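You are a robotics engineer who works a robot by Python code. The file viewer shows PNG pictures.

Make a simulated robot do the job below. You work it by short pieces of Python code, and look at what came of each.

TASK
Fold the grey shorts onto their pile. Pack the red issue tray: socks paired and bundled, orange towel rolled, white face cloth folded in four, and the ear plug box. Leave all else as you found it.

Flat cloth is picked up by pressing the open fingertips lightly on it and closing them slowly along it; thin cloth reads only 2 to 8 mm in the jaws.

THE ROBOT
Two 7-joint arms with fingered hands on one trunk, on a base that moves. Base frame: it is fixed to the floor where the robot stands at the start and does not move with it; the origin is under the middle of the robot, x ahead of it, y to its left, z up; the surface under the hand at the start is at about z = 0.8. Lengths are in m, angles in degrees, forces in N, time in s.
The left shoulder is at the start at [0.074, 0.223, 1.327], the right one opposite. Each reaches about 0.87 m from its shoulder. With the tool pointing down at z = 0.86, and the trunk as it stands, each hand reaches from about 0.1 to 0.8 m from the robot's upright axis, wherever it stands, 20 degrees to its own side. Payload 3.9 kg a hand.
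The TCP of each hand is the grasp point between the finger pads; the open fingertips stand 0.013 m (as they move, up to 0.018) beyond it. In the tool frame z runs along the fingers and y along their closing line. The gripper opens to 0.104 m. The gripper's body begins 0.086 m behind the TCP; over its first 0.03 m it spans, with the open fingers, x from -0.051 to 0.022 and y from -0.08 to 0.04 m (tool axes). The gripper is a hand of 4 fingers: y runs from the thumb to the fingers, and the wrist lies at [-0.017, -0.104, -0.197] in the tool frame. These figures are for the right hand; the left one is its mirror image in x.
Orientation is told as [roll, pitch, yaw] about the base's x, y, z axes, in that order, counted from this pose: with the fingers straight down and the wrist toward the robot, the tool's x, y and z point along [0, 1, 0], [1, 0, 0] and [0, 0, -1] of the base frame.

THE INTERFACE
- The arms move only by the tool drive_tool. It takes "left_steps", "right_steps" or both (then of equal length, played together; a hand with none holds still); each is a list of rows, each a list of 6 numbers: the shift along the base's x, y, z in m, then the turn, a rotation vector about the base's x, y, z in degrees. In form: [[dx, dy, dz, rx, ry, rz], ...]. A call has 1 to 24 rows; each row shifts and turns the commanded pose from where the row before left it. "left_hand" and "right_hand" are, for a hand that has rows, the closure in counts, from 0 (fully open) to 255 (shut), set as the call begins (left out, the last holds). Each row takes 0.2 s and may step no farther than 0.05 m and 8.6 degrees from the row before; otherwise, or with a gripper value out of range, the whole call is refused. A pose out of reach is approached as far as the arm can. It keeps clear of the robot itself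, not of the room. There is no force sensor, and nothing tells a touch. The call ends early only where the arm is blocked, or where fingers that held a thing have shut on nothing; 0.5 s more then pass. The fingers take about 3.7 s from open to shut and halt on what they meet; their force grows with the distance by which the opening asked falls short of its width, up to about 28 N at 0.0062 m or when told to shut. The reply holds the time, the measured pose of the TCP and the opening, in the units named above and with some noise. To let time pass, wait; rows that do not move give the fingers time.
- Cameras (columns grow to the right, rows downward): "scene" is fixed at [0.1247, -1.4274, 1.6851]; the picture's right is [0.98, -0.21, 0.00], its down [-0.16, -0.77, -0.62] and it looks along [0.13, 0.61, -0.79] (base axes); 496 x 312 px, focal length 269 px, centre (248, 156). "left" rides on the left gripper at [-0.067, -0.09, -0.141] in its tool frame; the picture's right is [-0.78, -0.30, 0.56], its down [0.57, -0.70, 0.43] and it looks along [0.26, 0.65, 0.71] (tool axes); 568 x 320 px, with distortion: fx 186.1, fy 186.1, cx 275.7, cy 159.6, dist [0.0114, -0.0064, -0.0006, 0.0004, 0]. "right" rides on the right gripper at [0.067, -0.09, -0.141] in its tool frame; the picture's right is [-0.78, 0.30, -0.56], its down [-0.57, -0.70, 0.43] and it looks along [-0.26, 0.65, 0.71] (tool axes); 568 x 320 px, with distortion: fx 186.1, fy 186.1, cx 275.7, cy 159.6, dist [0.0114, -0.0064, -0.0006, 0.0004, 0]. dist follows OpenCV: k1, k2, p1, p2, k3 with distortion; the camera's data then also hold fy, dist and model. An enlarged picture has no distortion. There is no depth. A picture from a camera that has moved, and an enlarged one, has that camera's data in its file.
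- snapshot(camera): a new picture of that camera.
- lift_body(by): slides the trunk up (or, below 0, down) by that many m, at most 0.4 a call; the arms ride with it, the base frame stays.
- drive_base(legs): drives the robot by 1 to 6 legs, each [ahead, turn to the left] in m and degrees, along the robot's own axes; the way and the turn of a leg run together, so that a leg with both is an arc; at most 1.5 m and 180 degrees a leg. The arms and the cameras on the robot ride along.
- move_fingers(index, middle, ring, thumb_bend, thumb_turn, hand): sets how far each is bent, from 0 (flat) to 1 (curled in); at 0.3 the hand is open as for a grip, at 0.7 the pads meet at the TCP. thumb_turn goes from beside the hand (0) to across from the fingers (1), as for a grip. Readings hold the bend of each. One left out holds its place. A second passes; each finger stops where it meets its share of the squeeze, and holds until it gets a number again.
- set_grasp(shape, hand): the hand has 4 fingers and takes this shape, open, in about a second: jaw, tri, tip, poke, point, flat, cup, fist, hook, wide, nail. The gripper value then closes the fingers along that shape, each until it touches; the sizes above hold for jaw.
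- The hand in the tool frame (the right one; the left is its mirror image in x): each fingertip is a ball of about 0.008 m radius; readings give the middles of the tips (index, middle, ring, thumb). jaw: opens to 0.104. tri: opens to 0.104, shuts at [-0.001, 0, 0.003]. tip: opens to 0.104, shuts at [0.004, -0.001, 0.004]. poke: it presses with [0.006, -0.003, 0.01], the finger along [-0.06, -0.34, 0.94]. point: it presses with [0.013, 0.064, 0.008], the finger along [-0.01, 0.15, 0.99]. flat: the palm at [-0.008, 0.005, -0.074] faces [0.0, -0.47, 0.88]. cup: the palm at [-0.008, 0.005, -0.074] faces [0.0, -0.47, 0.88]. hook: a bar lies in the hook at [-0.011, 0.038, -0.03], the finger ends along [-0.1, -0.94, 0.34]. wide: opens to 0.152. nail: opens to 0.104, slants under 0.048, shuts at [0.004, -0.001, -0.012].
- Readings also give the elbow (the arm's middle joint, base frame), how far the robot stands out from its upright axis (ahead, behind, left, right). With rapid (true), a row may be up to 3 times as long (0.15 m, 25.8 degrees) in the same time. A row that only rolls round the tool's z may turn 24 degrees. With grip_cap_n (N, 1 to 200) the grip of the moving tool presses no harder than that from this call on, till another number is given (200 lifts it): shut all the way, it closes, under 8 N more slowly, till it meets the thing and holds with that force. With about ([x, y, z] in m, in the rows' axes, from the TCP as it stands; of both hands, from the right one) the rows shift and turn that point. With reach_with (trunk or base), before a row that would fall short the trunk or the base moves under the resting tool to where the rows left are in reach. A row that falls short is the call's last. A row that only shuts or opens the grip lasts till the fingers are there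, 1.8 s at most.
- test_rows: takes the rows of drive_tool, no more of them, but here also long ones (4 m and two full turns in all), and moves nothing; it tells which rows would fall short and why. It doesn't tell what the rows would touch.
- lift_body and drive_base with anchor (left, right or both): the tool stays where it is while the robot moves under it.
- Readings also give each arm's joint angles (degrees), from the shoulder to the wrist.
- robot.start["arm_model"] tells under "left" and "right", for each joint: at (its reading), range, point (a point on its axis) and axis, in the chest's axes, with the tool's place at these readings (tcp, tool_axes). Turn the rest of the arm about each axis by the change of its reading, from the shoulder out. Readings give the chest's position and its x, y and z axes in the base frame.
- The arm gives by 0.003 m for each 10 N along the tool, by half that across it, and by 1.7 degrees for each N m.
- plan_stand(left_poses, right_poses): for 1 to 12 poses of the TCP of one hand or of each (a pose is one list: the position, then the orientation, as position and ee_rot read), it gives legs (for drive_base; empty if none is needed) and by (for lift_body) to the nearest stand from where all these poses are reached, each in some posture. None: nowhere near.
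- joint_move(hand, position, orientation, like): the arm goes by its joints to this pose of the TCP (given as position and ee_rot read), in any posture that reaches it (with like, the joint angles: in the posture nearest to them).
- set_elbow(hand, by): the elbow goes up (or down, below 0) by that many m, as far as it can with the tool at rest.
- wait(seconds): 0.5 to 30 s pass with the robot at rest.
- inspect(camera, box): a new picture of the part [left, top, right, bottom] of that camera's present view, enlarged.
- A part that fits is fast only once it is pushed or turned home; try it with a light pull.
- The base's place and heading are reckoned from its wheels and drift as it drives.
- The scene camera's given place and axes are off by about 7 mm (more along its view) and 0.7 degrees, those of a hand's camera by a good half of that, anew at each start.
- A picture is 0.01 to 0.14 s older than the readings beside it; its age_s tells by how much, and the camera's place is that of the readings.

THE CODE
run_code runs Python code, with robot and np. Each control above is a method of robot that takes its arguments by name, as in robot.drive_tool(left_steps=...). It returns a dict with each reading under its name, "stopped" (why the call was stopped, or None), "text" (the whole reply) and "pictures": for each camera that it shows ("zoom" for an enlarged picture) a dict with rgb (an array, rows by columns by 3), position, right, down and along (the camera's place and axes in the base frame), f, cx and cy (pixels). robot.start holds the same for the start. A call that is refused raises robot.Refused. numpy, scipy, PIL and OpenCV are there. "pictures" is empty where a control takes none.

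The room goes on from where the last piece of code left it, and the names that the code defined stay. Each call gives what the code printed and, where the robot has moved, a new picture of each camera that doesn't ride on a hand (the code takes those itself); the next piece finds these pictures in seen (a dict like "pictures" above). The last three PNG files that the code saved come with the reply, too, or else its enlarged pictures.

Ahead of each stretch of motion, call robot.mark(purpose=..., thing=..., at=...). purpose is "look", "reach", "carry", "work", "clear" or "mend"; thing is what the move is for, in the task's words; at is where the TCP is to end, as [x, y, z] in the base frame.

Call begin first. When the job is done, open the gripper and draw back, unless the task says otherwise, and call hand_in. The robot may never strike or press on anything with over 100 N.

Request:
begin()

```text
The code runs in /workdir/runs/start0.
clock: 0.0
left_position: [0.438, -0.0435, 0.9558]
left_ee_rot: [0.1, -0.3, 0.1]
left_gripper_width: 0.1037
left_shape: jaw
left_bend: [0.3, 0.3, 0.3, 0.3, 0.98]
left_fingertips: [[-0.0121, 0.0592, 0.0032], [0.0114, 0.0607, 0.003], [0.0349, 0.0601, -0.0005], [-0.0003, -0.0599, 0.0006]]
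left_joint angles: [12.3, 10.6, -59.0, 110.8, -17.5, -90.3, 61.7]
left_elbow: [0.1499, 0.2479, 1.047]
right_position: [0.3613, -0.3967, 1.0172]
right_ee_rot: [-0.2, 0.0, -0.4]
right_gripper_width: 0.1037
right_shape: jaw
right_bend: [0.3, 0.3, 0.3, 0.3, 0.98]
right_fingertips: [[0.012, 0.0592, 0.0036], [-0.0108, 0.0603, 0.0041], [-0.0341, 0.059, -0.0002], [-0.0001, -0.06, 0.0004]]
right_joint angles: [-40.8, 42.0, 18.0, 142.9, 39.1, -64.1, 15.0]
right_elbow: [-0.0909, -0.4089, 1.1651]
trunk travel left (down, up): [-0.779, 0.161]
robot x, y, heading: [0.0023, 0.0033, 0.2]
stands out: [0.51, 0.24, 0.32, 0.48]
chest position: [0.0, -0.0001, 1.3265]
chest axes: [[1.0, 0.0, -0.0001], [0.0, 1.0, 0.0001], [0.0001, -0.0001, 1.0]]
at 0 s; pictures: scene
```

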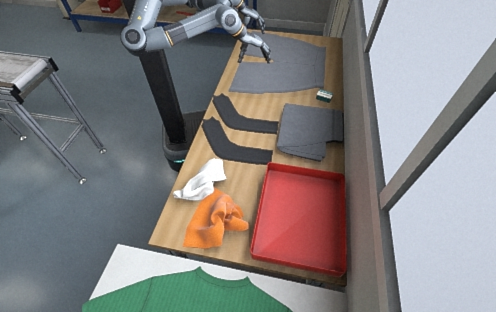

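```python
from PIL import Image
import json
print(robot.start.keys())
print(robot.start['arm_model'])
def save(p,name,scale=1):
    im=Image.fromarray(p['rgb'])
    if scale!=1: im=im.resize((int(im.width*scale),int(im.height*scale)),Image.LANCZOS)
    im.save(name)
r=robot.inspect(camera='scene',box=[140,10,380,300])
print(r['text'])
z=r['pictures']['zoom']; print({k:v for k,v in z.items() if k!='rgb'}, z['rgb'].shape)
save(z,'a.png')
l=robot.snapshot(camera='left')['pictures']['left']
rr=robot.snapshot(camera='right')['pictures']['right']
print({k:v for k,v in l.items() if k!='rgb'})
save(l,'l.png',2);save(rr,'r.png',2)
```

```text
dict_keys(['stopped', 'text', 'clock', 'left_position', 'left_ee_rot', 'left_gripper_width', 'left_shape', 'left_bend', 'left_fingertips', 'left_joint angles', 'left_elbow', 'right_position', 'right_ee_rot', 'right_gripper_width', 'right_shape', 'right_bend', 'right_fingertips', 'right_joint angles', 'right_elbow', 'trunk travel left (down, up)', 'robot x, y, heading', 'stands out', 'chest position', 'chest axes', 'pictures', 'arm_model'])
{'left': {'at': [12.33, 10.6, -59.0, 110.79, -17.54, -90.28, 61.71], 'range': [[-66.0, 170.0], [-23.0, 147.0], [-147.0, 147.0], [2.0, 144.0], [-164.0, 164.0], [-115.0, 115.0], [-172.0, 172.0]], 'point': [[0.0699, 0.1537, 0.0001], [0.0743, 0.2231, 0.0005], [0.0927, 0.2384, -0.0829], [0.15, 0.2482, -0.279], [0.202, 0.1479, -0.2747], [0.332, -0.0269, -0.1745], [0.3654, -0.0268, -0.2183]], 'axis': [[0.0, -0.9554, -0.2954], [0.9769, -0.0631, 0.2041], [-0.2122, -0.177, 0.9611], [-0.85, -0.4518, -0.2709], [-0.3754, 0.8803, -0.2902], [-0.6991, -0.4745, -0.535], [-0.6068, -0.0022, 0.7949]], 'slides': [False, False, False, False, False, False, False], 'tcp': [0.4377, -0.0432, -0.3705], 'tool_axes': [[-0.0018, 1.0,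 0.0014], [1.0, 0.0018, 0.0062], [0.0062, 0.0014, -1.0]]}, 'right': {'at': [-40.76, 41.98, 17.99, 142.87, 39.11, -64.07, 14.97], 'range': [[-66.0, 170.0], [-23.0, 147.0], [-147.0, 147.0], [2.0, 144.0], [-164.0, 164.0], [-115.0, 115.0], [-172.0, 172.0]], 'point': [[0.0699, -0.1534, 0.0001], [0.0565, -0.2214, 0.0049], [0.0051, -0.2738, -0.0414], [-0.0909, -0.4086, -0.1617], [0.0221, -0.4048, -0.1622], [0.2565, -0.4119, -0.1122], [0.2896, -0.4123, -0.1561]], 'axis': [[0.0, -0.9553, 0.2956], [-0.7575, 0.193, 0.6237], [-0.5927, -0.6038, -0.533], [0.0263, -0.6759, 0.7365], [0.9585, 0.2264, 0.1735], [0.1996, -0.9669, 0.1591], [0.6023, -0.007, -0.7982]], 'slides': [False, False, False, False, False, False, False], 'tcp': [0.3612, -0.3965, -0.3088], 'tool_axes': [[0.0069, 1.0, -0.0036], [1.0, -0.0069, 0.0006], [0.0006, -0.0036, -1.0]]}}
1.08 times; it has an f, cx and cy of its own
{'position': array([ 0.1247, -1.4274,  1.6851]), 'right': array([ 0.978 , -0.2087,  0.    ]), 'down': array([-0.1639, -0.7679, -0.6193]), 'along': array([ 0.1293,  0.6056, -0.7852]), 'f': 289.1, 'cx': 235.1, 'cy': 157.1, 'age_s': 0.052} (312, 496, 3)
{'position': array([ 0.3473, -0.1112,  1.0969]), 'right': array([-0.2927, -0.7739, -0.5616]), 'down': array([-0.6995,  0.5738, -0.426 ]), 'along': array([ 0.6519,  0.2681, -0.7093]), 'f': 186.1, 'cx': 275.7, 'cy': 159.6, 'fy': 186.1, 'dist': array([ 0.0114, -0.0064, -0.0006,  0.0004,  0.    ]), 'model': 'radial', 'age_s': 0.039}
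at 0 s; pictures: a.png, l.png, r.png
```

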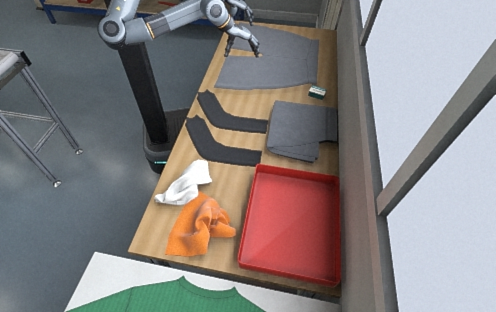

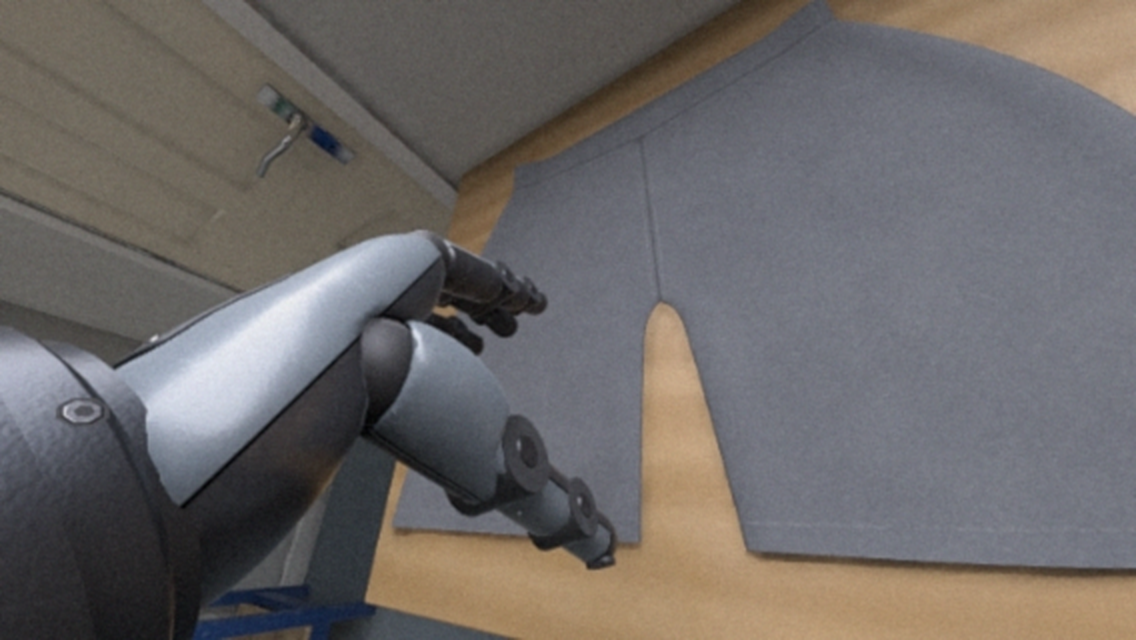

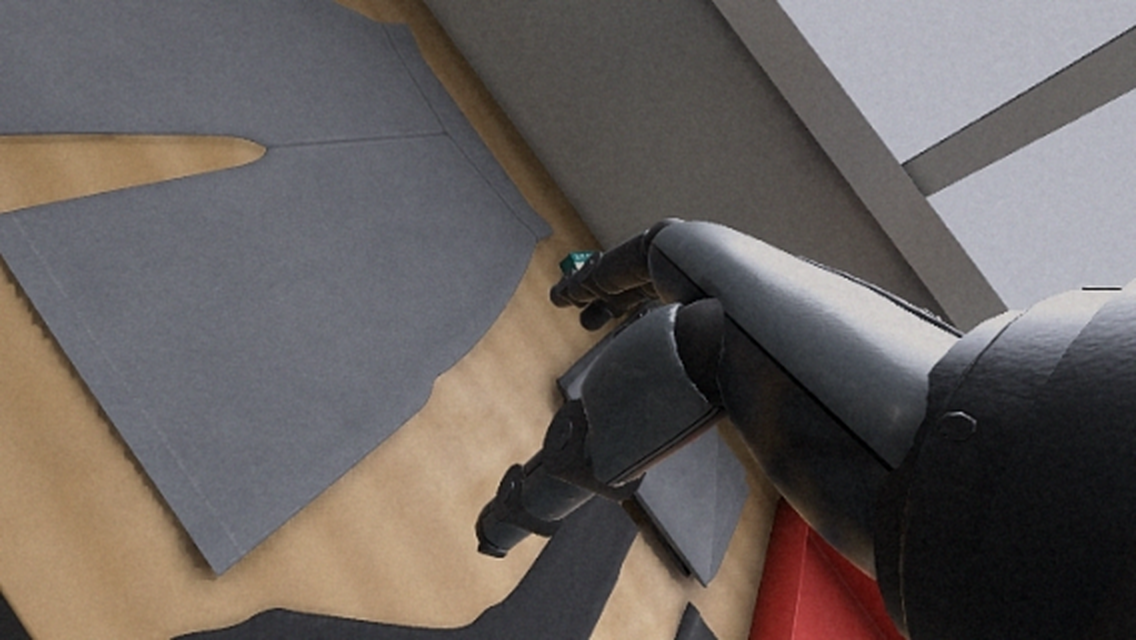

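```python
import cv2
from PIL import ImageDraw
def project(p,P):
    P=np.asarray(P,float); d=P-p['position']
    x=d@p['right']; y=d@p['down']; z=d@p['along']
    z=np.where(z<1e-3,1e-3,z)
    x=x/z;y=y/z
    if 'dist' in p:
        k1,k2,p1,p2,k3=p['dist']; r2=x*x+y*y
        rad=1+k1*r2+k2*r2*r2+k3*r2**3
        bad=r2>5
        xd=x*rad+2*p1*x*y+p2*(r2+2*x*x); yd=y*rad+p1*(r2+2*y*y)+2*p2*x*y
        x=np.where(bad,1e3,xd);y=np.where(bad,1e3,yd)
    return np.stack([x*p['f']+p['cx'],y*p.get('fy',p['f'])+p['cy']],-1)
def ray(p,u,v):
    x=(u-p['cx'])/p['f'];y=(v-p['cy'])/p.get('fy',p['f'])
    if 'dist' in p:
        q=cv2.undistortPoints(np.array([[[x,y]]],float),np.eye(3),np.array(p['dist'],float))[0,0]; x,y=q
    d=p['right']*x+p['down']*y+p['along']
    return d/np.linalg.norm(d)
def hit(p,u,v,z=0.8):
    d=ray(p,u,v); t=(z-p['position'][2])/d[2]
    return p['position']+t*d
def tri(obs):
    A=np.zeros((3,3));b=np.zeros(3)
    for p,u,v in obs:
        d=ray(p,u,v);M=np.eye(3)-np.outer(d,d);A+=M;b+=M@p['position']
    X=np.linalg.solve(A,b)
    return X,[float(np.linalg.norm(np.cross(X-p['position'],ray(p,u,v)))) for p,u,v in obs]
def ortho(ps,xr,yr,z=0.8,res=0.001,name=None,grid=0.05,gain=1.0):
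    # image: up=+x, left=+y
    if isinstance(ps,dict): ps=[ps]
    xs=np.arange(xr[1],xr[0],-res); ys=np.arange(yr[1],yr[0],-res)
    Y,X=np.meshgrid(ys,xs); P=np.stack([X,Y,np.full_like(X,z)],-1)
    out=np.zeros(X.shape+(3,),np.uint8); 
    for p in ps:
        uv=project(p,P).astype(np.float32)
        im=cv2.remap(p['rgb'],uv[...,0],uv[...,1],cv2.INTER_CUBIC)
        h,w=p['rgb'].shape[:2]
        m=(uv[...,0]>=0)&(uv[...,0]<=w-1)&(uv[...,1]>=0)&(uv[...,1]<=h-1)
        out[m]=im[m]
    if gain!=1: out=(255*(out/255.)**(1/gain)).astype(np.uint8)
    I=Image.fromarray(out)
    if grid:
        D=ImageDraw.Draw(I,'RGBA')
        for gx in np.arange(np.ceil(xr[0]/grid)*grid,xr[1],grid):
            r=(xr[1]-gx)/res; D.line([(0,r),(I.width,r)],fill=(0,255,255,60)); D.text((2,r-11),'%.2f'%gx,fill=(255,255,0,255))
        for gy in np.arange(np.ceil(yr[0]/grid)*grid,yr[1],grid):
            c=(yr[1]-gy)/res; D.line([(c,0),(c,I.height)],fill=(0,255,255,60)); D.text((c+2,2),'%.2f'%gy,fill=(255,255,0,255))
    if name: I.save(name)
    return out
def zoom(box,cam='scene'):
    return robot.inspect(camera=cam,box=list(box))['pictures']['zoom']
def snap(c): return robot.snapshot(camera=c)['pictures'][c]
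def scene_tiles(x0=140,y0=20,x1=360,y1=290,w=100):
    h=w*312/496; ps=[]
    for y in np.arange(y0,y1,h-4):
        for x in np.arange(x0,x1,w-4):
            yy=min(y,312-h); xx=min(x,496-w)
            ps.append(zoom([int(xx),int(yy),int(xx+w),int(yy+h)]))
    return ps
S0=scene_tiles()
L0,R0=l,rr
ortho(S0,(0.15,0.95),(-1.35,0.45),res=0.0012,name='a.png',grid=0.1)
ortho(L0,(0.15,0.95),(-0.55,0.45),res=0.001,name='l.png')
ortho(R0,(0.15,0.95),(-0.75,0.35),res=0.001,name='r.png')
```

```text
at 0 s; pictures: a.png, l.png, r.png
```

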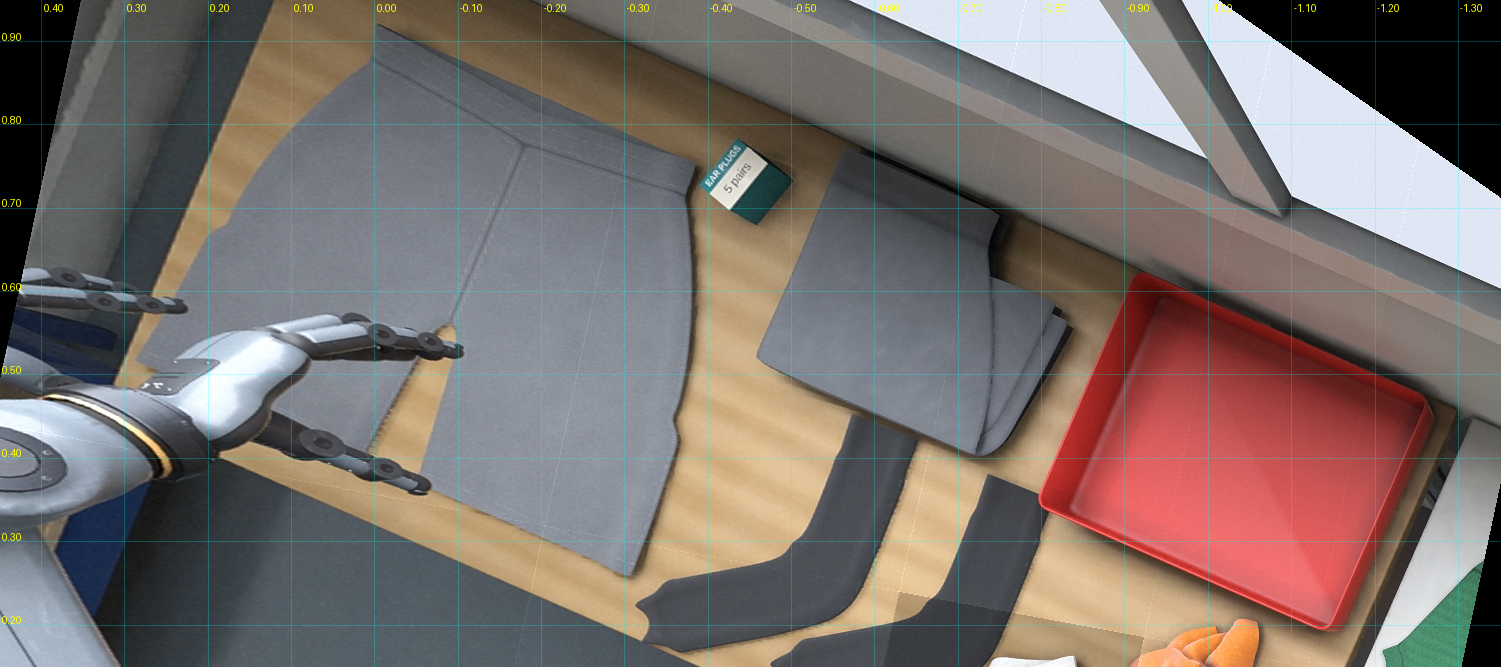

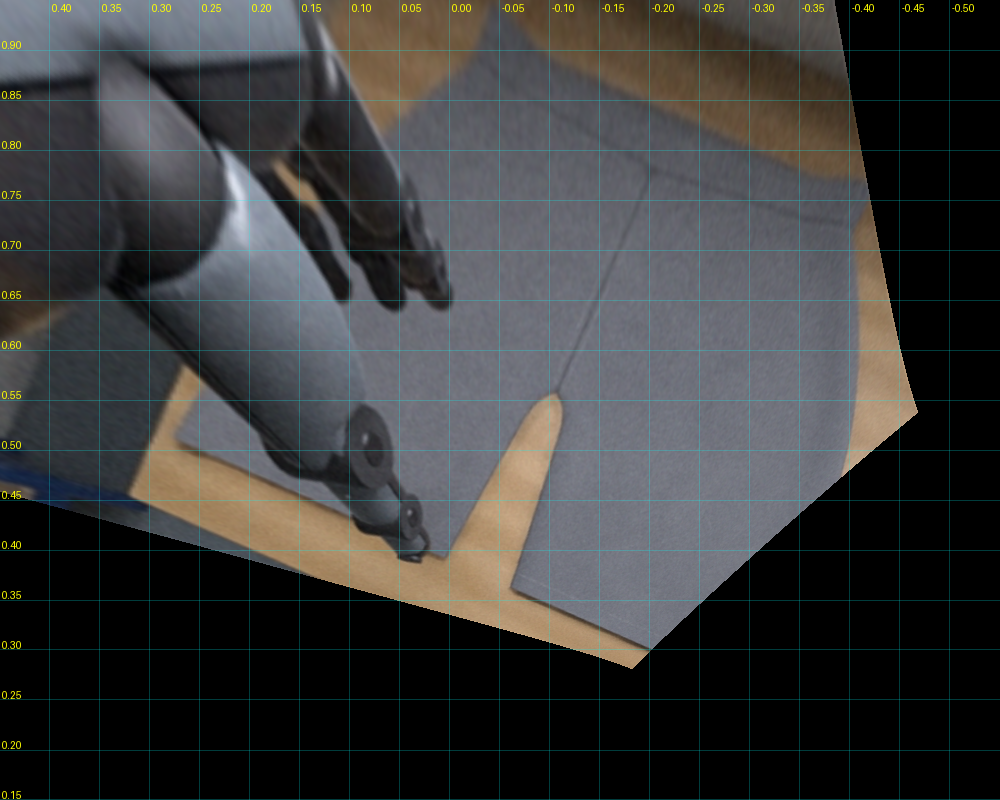

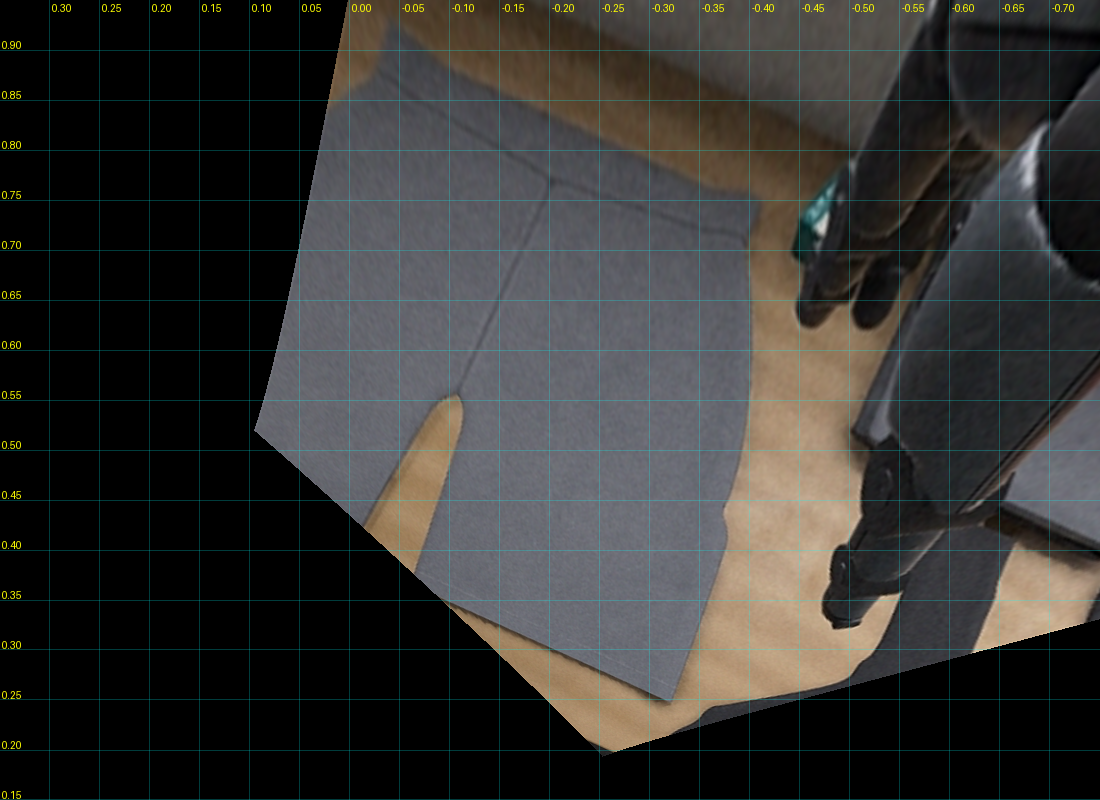

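```python
TH=np.radians(-23.3)
U=np.array([np.cos(TH),np.sin(TH),0]); V=np.array([-np.sin(TH),np.cos(TH),0]); Zv=np.array([0,0,1.])
def T2B(u,v,z=0.8): return U*u+V*v+Zv*z
def B2T(P): P=np.asarray(P); return np.array([P@U,P@V,P[2]])
def orthoT(ps,xr,yr,z=0.8,res=0.001,name=None,grid=0.05,gain=1.0,marks=None):
    if isinstance(ps,dict): ps=[ps]
    xs=np.arange(xr[1],xr[0],-res); ys=np.arange(yr[1],yr[0],-res)
    Y,X=np.meshgrid(ys,xs); P=X[...,None]*U+Y[...,None]*V+z*Zv
    out=np.zeros(X.shape+(3,),np.uint8); 
    for p in ps:
        uv=project(p,P).astype(np.float32)
        im=cv2.remap(p['rgb'],uv[...,0],uv[...,1],cv2.INTER_CUBIC)
        h,w=p['rgb'].shape[:2]
        m=(uv[...,0]>=1)&(uv[...,0]<=w-2)&(uv[...,1]>=1)&(uv[...,1]<=h-2)
        out[m]=im[m]
    if gain!=1: out=(255*(out/255.)**(1/gain)).astype(np.uint8)
    I=Image.fromarray(out)
    D=ImageDraw.Draw(I,'RGBA')
    if grid:
        for gx in np.arange(np.ceil(xr[0]/grid)*grid,xr[1],grid):
            r=(xr[1]-gx)/res; D.line([(0,r),(I.width,r)],fill=(0,255,255,50)); D.text((2,r-11),'%.2f'%gx,fill=(255,255,0,255))
        for gy in np.arange(np.ceil(yr[0]/grid)*grid,yr[1],grid):
            c=(yr[1]-gy)/res; D.line([(c,0),(c,I.height)],fill=(0,255,255,50)); D.text((c+2,2),'%.2f'%gy,fill=(255,255,0,255))
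    for m in (marks or []):
        r=(xr[1]-m[0])/res;c=(yr[1]-m[1])/res; D.ellipse([c-4,r-4,c+4,r+4],outline=(255,0,255,255),width=2)
    if name: I.save(name)
    return out
S0=scene_tiles(120,15,370,300)
orthoT(S0,(0.15,1.0),(-1.15,0.6),res=0.0011,name='a.png',grid=0.1)
save(zoom([265,85,355,165]),'l.png',2)
save(zoom([160,150,270,255]),'r.png',2)
print(tri([(L0,663/2,303/2),(R0,267/2,150/2)]))
print(tri([(L0,640/2,138/2),(R0,446/2,133/2)]))
```

```text
(array([ 0.55704245, -0.10724256,  0.79498007]), [0.0006080372368958485, 0.0006080372368957763])
(array([ 0.77604061, -0.20168309,  0.79827316]), [0.002351980138187629, 0.002351980138187486])
at 0 s; pictures: a.png, l.png, r.png
```

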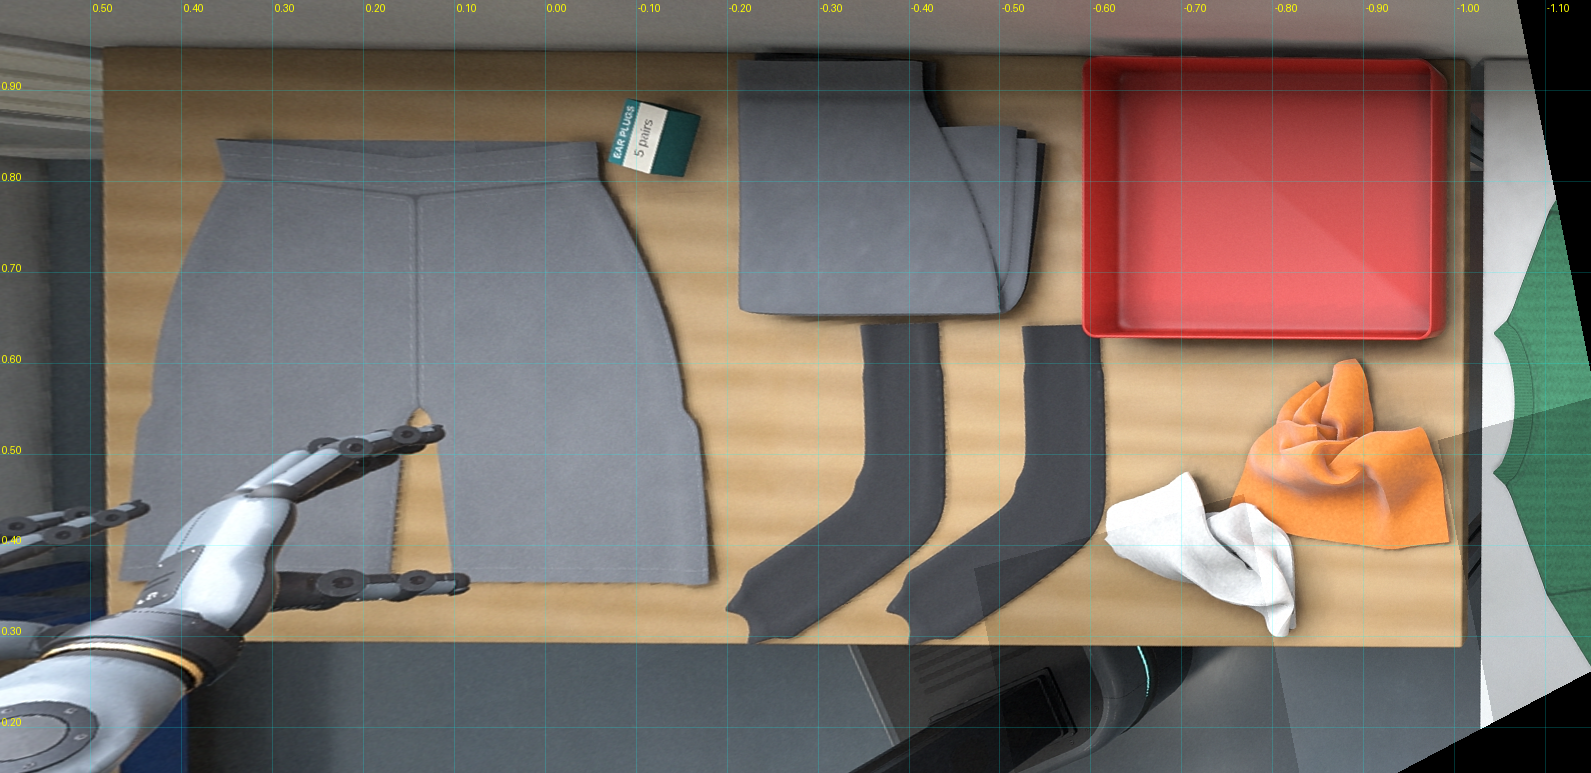

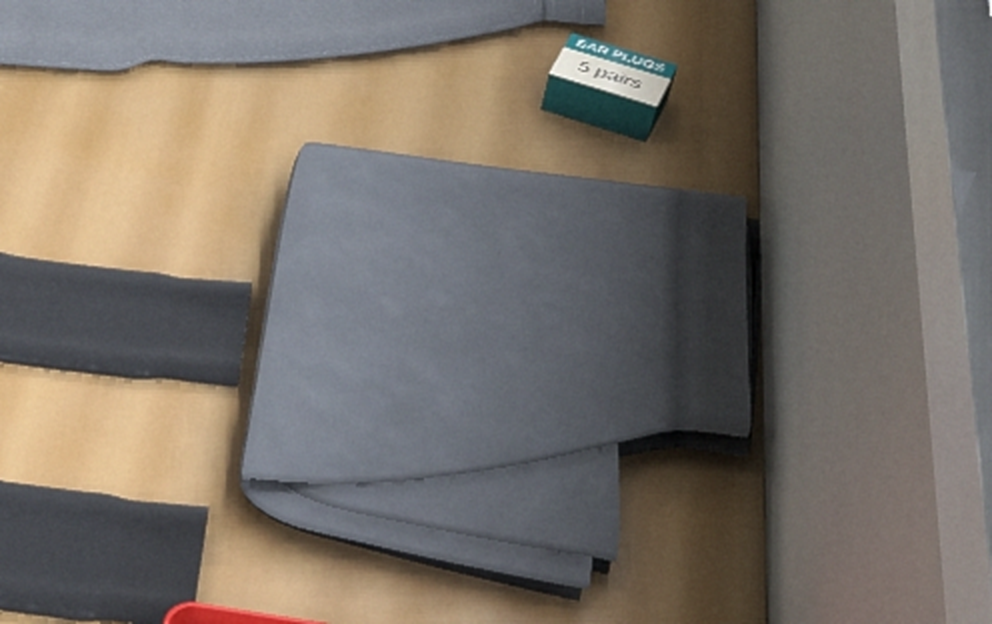

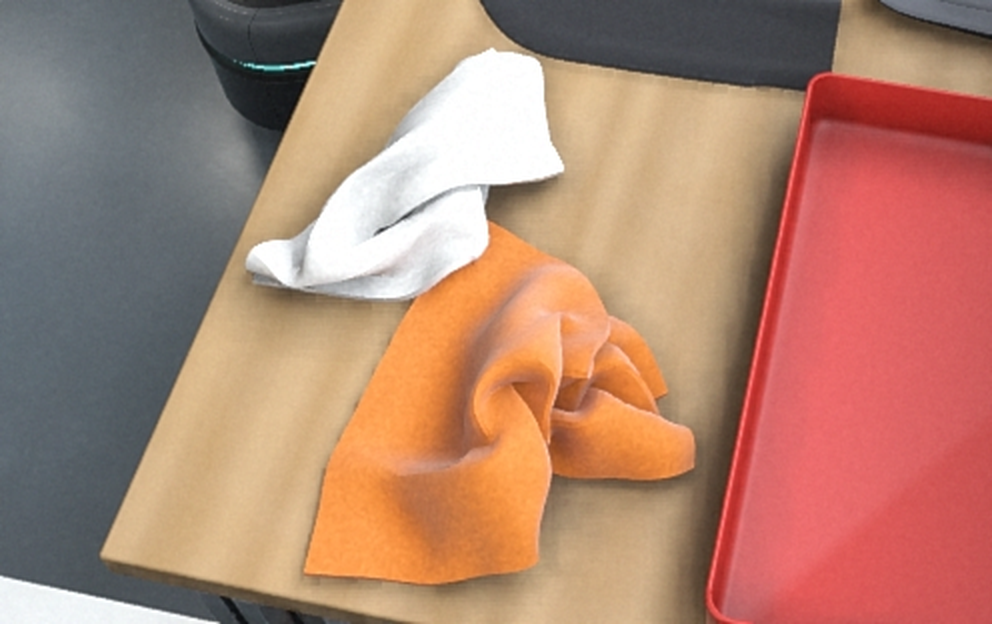

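```python
save(zoom([60,0,300,190]),'a.png',2)
save(zoom([140,120,240,190]),'l.png',2)
save(zoom([220,25,340,105]),'r.png',2)
```

```text
at 0 s; pictures: a.png, l.png, r.png
```

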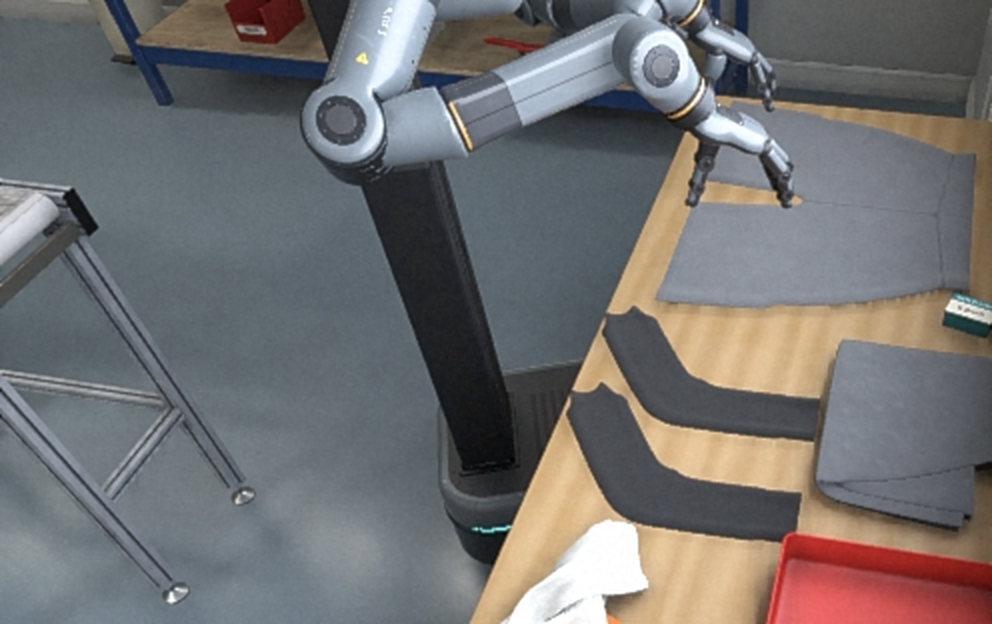

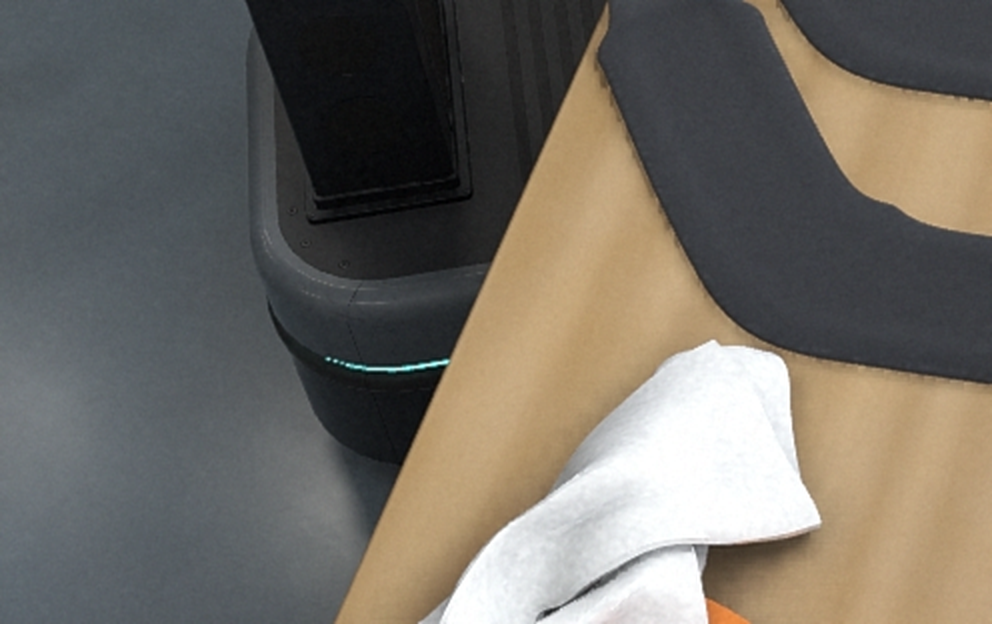

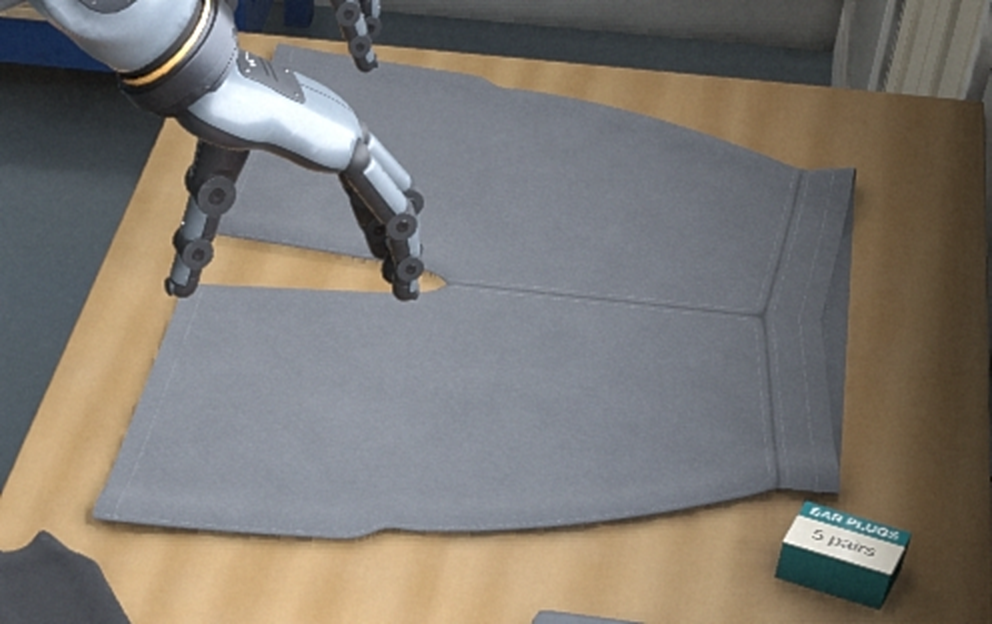

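```python
from scipy.spatial.transform import Rotation as Rot, Slerp
R00=np.array([[0,1,0],[1,0,0],[0,0,-1.]]).T
def eR(e): return Rot.from_euler('xyz',e,degrees=True).as_matrix()@R00
def Re(R): return Rot.from_matrix(R@R00.T).as_euler('xyz',degrees=True)
def RT(yaw=0,pitch=0,roll=0): return eR([roll,pitch,yaw+np.degrees(TH)])
def Rz(a): return Rot.from_euler('z',a,degrees=True).as_matrix()
ST=dict(robot.start)
def upd(r):
    for k,v in r.items():
        if k not in('pictures',): ST[k]=v
    return r
def pose(h): return np.array(ST[h+'_position'],float), eR(ST[h+'_ee_rot'])
def rowsfrom(p,R,poses):
    out=[]
    for q,Q in poses:
        out.append(list(q-p)+list(np.degrees(Rot.from_matrix(Q@R.T).as_rotvec())));p,R=q,Q
    return out
def emul(stand,P,R):
    # pose (base frame) as seen from stand (u,v,h) mapped to the present stand
    bx,by,bh=ST['robot x, y, heading']
    o=T2B(stand[0],stand[1],0); a=stand[2]+np.degrees(TH)
    M=Rz(bh-a)
    return M@(P-o)+np.array([bx,by,0]),M@R
def test(L=None,R=None,stand=None,dz=0):
    kw={}
    for h,ps in(('left',L),('right',R)):
        if ps:
            if stand is not None: ps=[emul(stand,*q) for q in ps]
            ps=[(q[0]-Zv*dz,q[1]) for q in ps]
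            kw[h+'_steps']=rowsfrom(*pose(h),ps)
    return robot.test_rows(**kw)
def foldpath(a,b,y0,y1,p0,p1,hh,n=6,z0=0.812):
    out=[(T2B(a[0],a[1],0.9),RT(y0,p0))]
    for s in np.linspace(0,1,n+1):
        c=(1-np.cos(np.pi*s))/2
        out.append((T2B(a[0]+(b[0]-a[0])*c,a[1]+(b[1]-a[1])*c,z0+hh*np.sin(np.pi*s)),RT(y0+(y1-y0)*s,p0+(p1-p0)*s)))
    return out
Lp=foldpath((0.40,0.425),(0.40,-0.18),90,90,0,-20,0.22)
Rp=foldpath((0.80,0.32),(0.80,-0.075),90,90,0,-20,0.15)
r=test(Lp,Rp,stand=(0.2,-0.28,45)); print(r['text']); print(r.keys())
r=robot.plan_stand(left_poses=[list(p)+list(Re(R)) for p,R in Lp[1::2]],right_poses=[list(p)+list(Re(R)) for p,R in Rp[1::2]]); print(r['text'])
```

```text
left hand would fall short: row 8 (row 8: the arm would meet the robot's body; short by 0.02 m and 1.0 degrees; no clear posture reaches the last pose from here; it does with the base -0.1 m ahead and 0.0 to the left and the trunk moved by -0.3; it does with the tool turned by [-11.0, 11.0, 0.0] degrees about the base axes; with reach_with the robot looks for a place from which the rows are in reach)
right hand would fall short: row 1, 2, 3, 4 (row 1: the arm is stretched; short by 0.118 m and 8.0 degrees; another posture of the arm reaches the last pose; with reach_with the robot looks for a place from which the rows are in reach)
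left fingertips at the last pose, as now bent (base frame): [[0.263, -0.035, 0.83], [0.247, -0.018, 0.829], [0.229, -0.002, 0.833], [0.175, -0.106, 0.791]]
right fingertips at the last pose, as now bent (base frame): [[0.604, -0.225, 0.83], [0.621, -0.241, 0.829], [0.636, -0.259, 0.833], [0.533, -0.314, 0.791]]
dict_keys(['stopped', 'text', 'left hand would fall short', 'right hand would fall short', 'left fingertips at the last pose, as now bent (base frame)', 'right fingertips at the last pose, as now bent (base frame)', 'pictures'])
legs: None
by: None
at 0 s; pictures: scene
```

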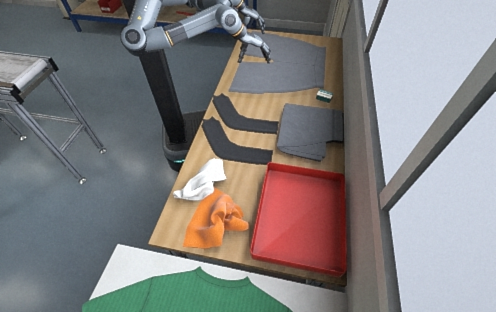

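```python
import time,re,itertools
AM=robot.start['arm_model']
def fk(h,q,full=False):
    m=AM[h];R=np.eye(3);t=np.zeros(3);pts=[]
    for i in range(7):
        ax=np.array(m['axis'][i]);ax=ax/np.linalg.norm(ax);pt=np.array(m['point'][i])
        pts.append(R@pt+t)
        Ri=Rot.from_rotvec(ax*np.radians(q[i]-m['at'][i])).as_matrix()
        t=t+R@(pt-Ri@pt);R=R@Ri
    p=R@np.array(m['tcp'])+t; Q=R@np.array(m['tool_axes']).T
    return (p,Q,pts) if full else (p,Q)
for h in('left','right'):
    q=list(AM[h]['at'])
    best=0
    for e in range(2,60,4):
        q[3]=e; p,Q,pts=fk(h,q,True); best=max(best,np.linalg.norm(pts[5]-pts[1]))
    print(h,best, Q.T@(pts[5]-p))
def short(r):
    o=[]
    for h in('left','right'):
        s=r.get(h+' hand would fall short')
        if s: 
            m=re.match(r'row ([\d, ]+) \(row \d+: ([^;]*); short by ([\d.]+) m and ([\d.]+)',str(s))
            o.append(h[0]+':'+(' '.join(m.groups()) if m else str(s)[:80]))
    return ' | '.join(o)
t=time.time()
for st in[(0.2,-0.28,45),(0.22,-0.22,45),(0.22,-0.25,60)]:
  for dz in(-0.1,-0.2):
    for ya in(90,45):
        Lp=foldpath((0.40,0.425),(0.40,-0.18),ya,ya,-15,-15,0.22)
        Rp=foldpath((0.80,0.32),(0.80,-0.075),ya,ya,-20,-20,0.15)
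        print(st,dz,ya,short(test(Lp,Rp,stand=st,dz=dz)),round(time.time()-t,1))
```

```text
left 0.6342951268619444 [ 0.01676466 -0.10445546 -0.19663252]
right 0.64015659292735 [-0.01683019 -0.10447578 -0.19660738]
(0.2, -0.28, 45) -0.1 90 l:6, 7, 8 the arm would meet the robot's body 0.085 0.0 | r:1, 2, 3, 4 the arm is stretched 0.054 4.0 0.9
(0.2, -0.28, 45) -0.1 45 l:5, 6, 7, 8 the arm would meet the robot's body 0.047 0.0 | r:1, 2, 3 the arm is stretched 0.023 1.0 1.8
(0.2, -0.28, 45) -0.2 90 l:5, 6, 7, 8 the arm would meet the robot's body 0.079 0.0 | r:1, 2, 3 the arm is stretched 0.029 2.0 2.8
(0.2, -0.28, 45) -0.2 45 l:5, 6, 7, 8 the arm would meet the robot's body 0.061 0.0 | r:2 the arm is stretched 0.051 0.0 3.6
(0.22, -0.22, 45) -0.1 90 l:6, 7, 8 the arm would meet the robot's body 0.149 0.0 | r:2, 3 the arm is stretched 0.055 0.0 4.7
(0.22, -0.22, 45) -0.1 45 l:5, 6, 7, 8 the arm would meet the robot's body 0.132 0.0 5.1
(0.22, -0.22, 45) -0.2 90 l:5, 6, 7, 8 the arm would meet the robot's body 0.134 0.0 5.6
(0.22, -0.22, 45) -0.2 45 l:5, 6, 7, 8 the arm would meet the robot's body 0.153 0.0 6.0
(0.22, -0.25, 60) -0.1 90 l:6, 7, 8 the arm would meet the robot's body 0.064 0.0 6.5
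(0.22, -0.25, 60) -0.1 45 l:6, 7, 8 the arm would meet the robot's body 0.148 0.0 6.9
(0.22, -0.25, 60) -0.2 90 l:6, 7, 8 the arm would meet the robot's body 0.083 0.0 7.4
(0.22, -0.25, 60) -0.2 45 l:5, 6, 7, 8 the arm would meet the robot's body 0.007 0.0 7.9
at 0 s; pictures: scene
```

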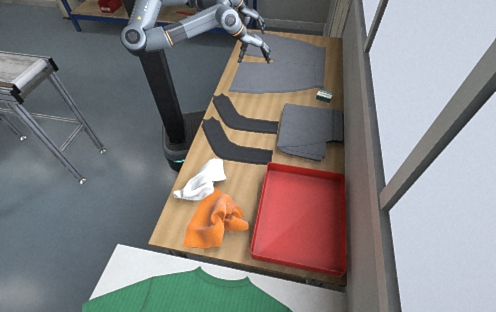

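```python
for dz in(0,-0.12):
  for yaw in(45,0,-45):
    for y in(-0.1,-0.2,-0.3):
        ps=[(np.array([0.42,y,0.95]),eR([0,0,yaw]))]+[(np.array([x,y,0.815]),eR([0,0,yaw])) for x in(0.42,0.36,0.30,0.24,0.18)]
        print(dz,yaw,y,short(test(ps,None,dz=dz)))
```

```text
0 45 -0.1 
0 45 -0.2 l:2, 3, 4, 5, 6 the arm would meet the robot's body 0.094 0.0
0 45 -0.3 l:1, 2, 3, 4, 5, 6 the arm would meet the robot's body 0.07 12.0
0 0 -0.1 
0 0 -0.2 l:6 the arm would meet the robot's body 0.04 0.0
0 0 -0.3 l:1, 2, 3, 4, 5, 6 the arm would meet the robot's body 0.009 0.0
0 -45 -0.1 
0 -45 -0.2 
0 -45 -0.3 l:5, 6 the arm would meet the robot's body 0.025 0.0
-0.12 45 -0.1 l:5, 6 joint 6, 7 at its end (1 is at the shoulder) 0.049 0.0
-0.12 45 -0.2 l:4, 5, 6 the arm would meet the robot's body 0.019 0.0
-0.12 45 -0.3 l:1, 2, 3, 4, 5, 6 the arm would meet the robot's body 0.07 11.0
-0.12 0 -0.1 l:5, 6 the arm would meet the robot's body 0.024 0.0
-0.12 0 -0.2 
-0.12 0 -0.3 l:2, 3, 4, 5, 6 the arm would meet the robot's body 0.055 0.0
-0.12 -45 -0.1 l:6 the arm would meet the robot's body 0.049 0.0
-0.12 -45 -0.2 l:6 the arm would meet the robot's body 0.041 0.0
-0.12 -45 -0.3
at 0 s; pictures: scene
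```

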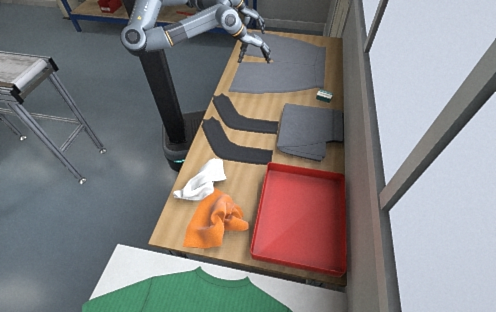

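```python
for st in[(0.09,0.04,23),(0.13,0.0,23),(0.12,0.05,35),(0.12,-0.06,20),(0.15,-0.1,30)]:
  for dz in(-0.05,-0.15):
    for ya in(-70,-30):
        Lp=foldpath((0.40,0.425),(0.40,-0.18),ya,ya,0,0,0.2)
        Rp=foldpath((0.80,0.32),(0.80,-0.075),60,60,-20,-20,0.15)
        print(st,dz,ya,short(test(Lp,Rp,stand=st,dz=dz)))
```

```text
(0.09, 0.04, 23) -0.05 -70 r:2 the arm is stretched 0.014 0.0
(0.09, 0.04, 23) -0.05 -30 l:5, 6, 7, 8 the arm would meet the robot's body 0.116 0.0 | r:2 the arm is stretched 0.014 0.0
(0.09, 0.04, 23) -0.15 -70 
(0.09, 0.04, 23) -0.15 -30 l:4, 5, 6, 7, 8 joint 4, 6 at its end (1 is at the shoulder) 0.082 0.0
(0.13, 0.0, 23) -0.05 -70 
(0.13, 0.0, 23) -0.05 -30 l:4, 5, 6, 7, 8 joint 7 at its end (1 is at the shoulder) 0.011 0.0
(0.13, 0.0, 23) -0.15 -70 l:5, 6, 7, 8 joint 3, 4, 5 at its end (1 is at the shoulder) 0.087 0.0
(0.13, 0.0, 23) -0.15 -30 l:4, 5, 6, 7, 8 joint 4, 5 at its end (1 is at the shoulder) 0.073 0.0
(0.12, 0.05, 35) -0.05 -70 l:7, 8 the arm would meet the robot's body 0.133 0.0
(0.12, 0.05, 35) -0.05 -30 l:6, 7, 8 the arm would meet the robot's body 0.133 0.0
(0.12, 0.05, 35) -0.15 -70 l:7, 8 the arm would meet the robot's body 0.131 0.0
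(0.12, 0.05, 35) -0.15 -30 l:4, 5, 6, 7, 8 joint 4, 6 at its end (1 is at the shoulder) 0.045 0.0
(0.12, -0.06, 20) -0.05 -70 r:1, 2, 3 the arm is stretched 0.017 1.0
(0.12, -0.06, 20) -0.05 -30 l:5, 6, 7, 8 joint 2, 4 at its end (1 is at the shoulder) 0.021 0.0 | r:1, 2, 3 the arm is stretched 0.017 1.0
(0.12, -0.06, 20) -0.15 -70 l:5, 6, 7, 8 joint 4 at its end (1 is at the shoulder) 0.093 0.0 | r:2 the arm is stretched 0.021 0.0
(0.12, -0.06, 20) -0.15 -30 l:4, 5, 6, 7, 8 joint 4, 5 at its end (1 is at the shoulder) 0.019 0.0 | r:2 the arm is stretched 0.021 0.0
(0.15, -0.1, 30) -0.05 -70 r:2, 3, 4, 5, 6, 7, 8 the arm is stretched 0.043 0.0
(0.15, -0.1, 30) -0.05 -30 l:5, 6, 7, 8 joint 3, 7 at its end (1 is at the shoulder) 0.049 0.0 | r:2, 3, 4, 5, 6, 7, 8 the arm is stretched 0.043 0.0
(0.15, -0.1, 30) -0.15 -70 l:8 the arm would meet the robot's body 0.093 0.0
(0.15, -0.1, 30) -0.15 -30 l:5, 6, 7, 8 joint 2, 4, 5 at its end (1 is at the shoulder) 0.105 0.0
at 0 s; pictures: scene
```

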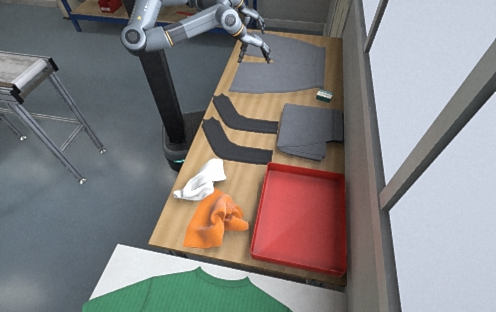

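```python
def fp(a,b,y0,y1,hh,n=8,z0=0.812,r0=0):
    out=[(T2B(a[0],a[1],0.88),RT(y0,0,r0))]
    for s in np.linspace(0,1,n+1):
        c=(1-np.cos(np.pi*s))/2
        out.append((T2B(a[0]+(b[0]-a[0])*c,a[1]+(b[1]-a[1])*c,z0+hh*np.sin(np.pi*s)),RT(y0+(y1-y0)*s,0,r0*(1-s))))
    return out
for st in[(0.12,0.05,23),(0.14,0.04,12),(0.17,0.05,10),(0.17,0.035,0)]:
  for dz in(-0.08,-0.16):
    for ya,yb in((-70,-90),(-90,-90)):
        Lp=fp((0.39,0.43),(0.39,-0.18),ya,yb,0.17)
        Rp=fp((0.795,0.315),(0.795,-0.065),55,80,0.14,r0=0)
        print(st,dz,ya,short(test(Lp,Rp,stand=st,dz=dz)))
```

```text
(0.12, 0.05, 23) -0.08 -70 
(0.12, 0.05, 23) -0.08 -90 
(0.12, 0.05, 23) -0.16 -70 l:8, 9, 10 the arm would meet the robot's body 0.025 1.0
(0.12, 0.05, 23) -0.16 -90 l:9 the arm would meet the robot's body 0.032 0.0
(0.14, 0.04, 12) -0.08 -70 r:2, 3 the arm is stretched 0.043 0.0
(0.14, 0.04, 12) -0.08 -90 l:9 the arm would meet the robot's body 0.021 0.0 | r:2, 3 the arm is stretched 0.043 0.0
(0.14, 0.04, 12) -0.16 -70 l:5, 6, 7, 8, 9, 10 joint 1, 4 at its end (1 is at the shoulder) 0.105 3.0
(0.14, 0.04, 12) -0.16 -90 l:5, 6, 7, 8, 9, 10 joint 1, 4 at its end (1 is at the shoulder) 0.055 0.0
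(0.17, 0.05, 10) -0.08 -70 l:6, 7, 8, 9, 10 joint 3, 4 at its end (1 is at the shoulder) 0.115 3.0
(0.17, 0.05, 10) -0.08 -90 l:8, 9, 10 the arm would meet the robot's body 0.013 0.0
(0.17, 0.05, 10) -0.16 -70 l:1, 2, 3, 4, 5, 6, 7, 8, 9, 10 joint 3, 4 at its end (1 is at the shoulder) 0.206 39.0
(0.17, 0.05, 10) -0.16 -90 l:1, 2, 3, 4, 5, 6, 7, 8, 9, 10 joint 3, 4 at its end (1 is at the shoulder) 0.194 45.0
(0.17, 0.035, 0) -0.08 -70 l:1, 5, 6, 7, 8, 9, 10 the arm can't take that pose from this posture 0.174 24.0 | r:1, 2, 3, 4 the arm would meet the robot's body 0.028 2.0
(0.17, 0.035, 0) -0.08 -90 l:6, 7, 8, 9, 10 joint 3, 4 at its end (1 is at the shoulder) 0.117 0.0 | r:1, 2, 3, 4 the arm would meet the robot's body 0.028 2.0
(0.17, 0.035, 0) -0.16 -70 l:1, 2, 3, 4, 5, 6, 7, 8, 9, 10 the arm would meet the robot's body 0.321 45.0 | r:1, 2, 3 the arm is stretched 0.008 1.0
(0.17, 0.035, 0) -0.16 -90 l:1, 2, 3, 4, 5, 6, 7, 8, 9, 10 the arm would meet the robot's body 0.321 58.0 | r:1, 2, 3 the arm is stretched 0.008 1.0
at 0 s; pictures: scene
```

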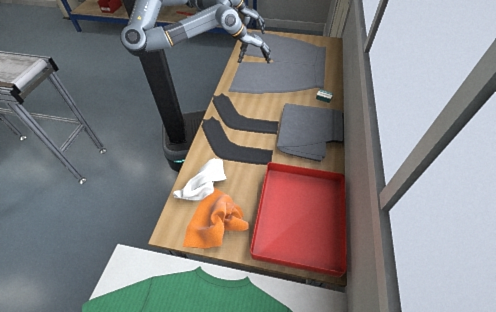

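```python
from scipy.interpolate import CubicSpline, PchipInterpolator
CMD={}
def sync(hs=('left','right')):
    for h in hs: CMD[h]=pose(h)
sync()
def dense(p,R,wps,smooth=True):
    P=[p]+[np.asarray(w[0],float) for w in wps]; Rs=[R]+[w[1] for w in wps]
    seg=[max(np.linalg.norm(P[i+1]-P[i])/0.05,np.degrees(Rot.from_matrix(Rs[i+1]@Rs[i].T).magnitude())/8.6,1e-3) for i in range(len(P)-1)]
    return P,Rs,np.array(seg)
def plan(L=None,R=None,speed=0.8,n=None,smooth=True):
    D={h:dense(*CMD[h],w) for h,w in(('left',L),('right',R)) if w}
    segs=[d[2] for d in D.values()]
    if len(segs)==2 and len(segs[0])==len(segs[1]):
        s=np.maximum(*segs); D={h:(d[0],d[1],s) for h,d in D.items()}
    N=n or max(1,int(np.ceil(max(d[2].sum() for d in D.values())/speed)))
    while True:
        out={};ok=True
        for h,(P,Rs,s) in D.items():
            t=np.r_[0,np.cumsum(s)];t/=t[-1]
            tt=np.linspace(0,1,N+1)[1:]
            P=np.array(P)
            pp=PchipInterpolator(t,P)(tt) if (smooth and len(P)>2) else np.stack([np.interp(tt,t,P[:,k]) for k in range(3)],1)
            rr=Slerp(t,Rot.from_matrix(np.array(Rs)))(np.clip(tt,0,1)).as_matrix()
            rows=np.array(rowsfrom(*CMD[h],list(zip(pp,rr))))
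            if np.linalg.norm(rows[:,:3],axis=1).max()>0.0498 or np.linalg.norm(rows[:,3:],axis=1).max()>8.55: ok=False
            out[h]=rows
        if ok: return out
        N+=1
def rep(hs=('left','right')):
    for h in hs:
        p,R=pose(h); e=Re(R); e[2]-=np.degrees(TH)
        print(h[0],'T',B2T(p).round(4),'rpyT',e.round(1),'err',((B2T(p)-B2T(CMD[h][0]))*1000).round(1),'w',ST[h+'_gripper_width'],'bend',ST[h+'_bend'],'q',np.round(ST[h+'_joint angles']).astype(int).tolist())
    print('  t',ST['clock'],'chest z',ST['chest position'][2],'base',ST['robot x, y, heading'],'stopped',ST['stopped'])
def play(rows,lh=None,rh=None,quiet=False,**kw):
    N=len(next(iter(rows.values())))
    k=int(np.ceil(N/24)); idx=np.array_split(np.arange(N),k)
    for j,ii in enumerate(idx):
        a={h+'_steps':np.asarray(r)[ii].tolist() for h,r in rows.items()}
        if j==0:
            if lh is not None:a['left_hand']=int(lh)
            if rh is not None:a['right_hand']=int(rh)
        r=upd(robot.drive_tool(**a,**kw))
        for h,rw in rows.items():
            p,R=CMD[h]
            for w in np.asarray(rw)[ii]:
                p=p+w[:3];R=Rot.from_rotvec(w[3:],degrees=True).as_matrix()@R
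            CMD[h]=(p,R)
        if r['stopped'] or any('short' in str(k) for k in r):
            print('!!',r['text']); sync(list(rows)); rep(); raise RuntimeError('stopped')
    if not quiet: rep(list(rows))
    return r
def chk(rows):
    N=len(next(iter(rows.values())))
    k=int(np.ceil(N/24)); a={}
    for h,rw in rows.items():
        o=[]
        for i in range(0,N,k):
            w=np.asarray(rw)[i:i+k];Q=Rot.identity()
            for x in w: Q=Rot.from_rotvec(x[3:],degrees=True)*Q
            o.append(list(w[:,:3].sum(0))+list(Q.as_rotvec(degrees=True)))
        a[h+'_steps']=o
    r=robot.test_rows(**a)
    return ' || '.join(h+': '+str(r[h+' hand would fall short']) for h in rows if r.get(h+' hand would fall short'))
def go(L=None,R=None,lh=None,rh=None,speed=0.8,n=None,smooth=True,check=True,quiet=False,**kw):
    rows=plan(L,R,speed,n,smooth)
    if check:
        c=chk(rows)
        if c: print('WOULD FALL SHORT',c); raise RuntimeError('short')
    return play(rows,lh,rh,quiet,**kw)
def W(u,v,z,yaw=0,pitch=0,roll=0): return (T2B(u,v,z),RT(yaw,pitch,roll))
def mark(p,t,at): robot.mark(purpose=p,thing=t,at=[float(x) for x in (at[0] if isinstance(at,tuple) else at)])
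def base(legs,**kw):
    r=upd(robot.drive_base(legs=legs,**kw)); sync(); rep(); 
    if r['stopped']: print(r['text'])
    return r
def lift(by,**kw):
    r=upd(robot.lift_body(by=by,**kw)); sync(); rep(); return r
mark('reach','grey shorts',W(0.39,0.43,0.86))
base([[0.13,0]])
lift(-0.08)
Lw=[W(0.39,0.425,0.86,-80)];Rw=[W(0.795,0.31,0.86,60)]
print(chk(plan(Lw,Rw)))
```

```text
l T [0.5335 0.1801 0.9574] rpyT [ 0.1 -0.5 23.2] err [0. 0. 0.] w 0.1037 bend [0.3, 0.3, 0.3, 0.3, 0.98] q [12, 11, -59, 111, -18, -90, 62]
r T [ 0.6016 -0.1748  1.0185] rpyT [-0.2 -0.2 22.7] err [0. 0. 0.] w 0.1037 bend [0.3, 0.3, 0.3, 0.3, 0.98] q [-41, 42, 18, 143, 39, -64, 15]
  t 1.4 chest z 1.3264 base [0.1287, 0.002, -0.3] stopped None
l T [0.5357 0.181  0.8771] rpyT [ 0.1 -0.4 23.2] err [0. 0. 0.] w 0.1037 bend [0.3, 0.3, 0.3, 0.3, 0.98] q [12, 10, -59, 111, -18, -90, 62]
r T [ 0.604  -0.1738  0.9383] rpyT [-0.2 -0.1 22.7] err [0. 0. 0.] w 0.1037 bend [0.3, 0.3, 0.3, 0.3, 0.98] q [-41, 42, 18, 143, 39, -64, 15]
  t 3.0 chest z 1.2464 base [0.129, 0.002, -0.3] stopped None
at 3 s; pictures: scene
```

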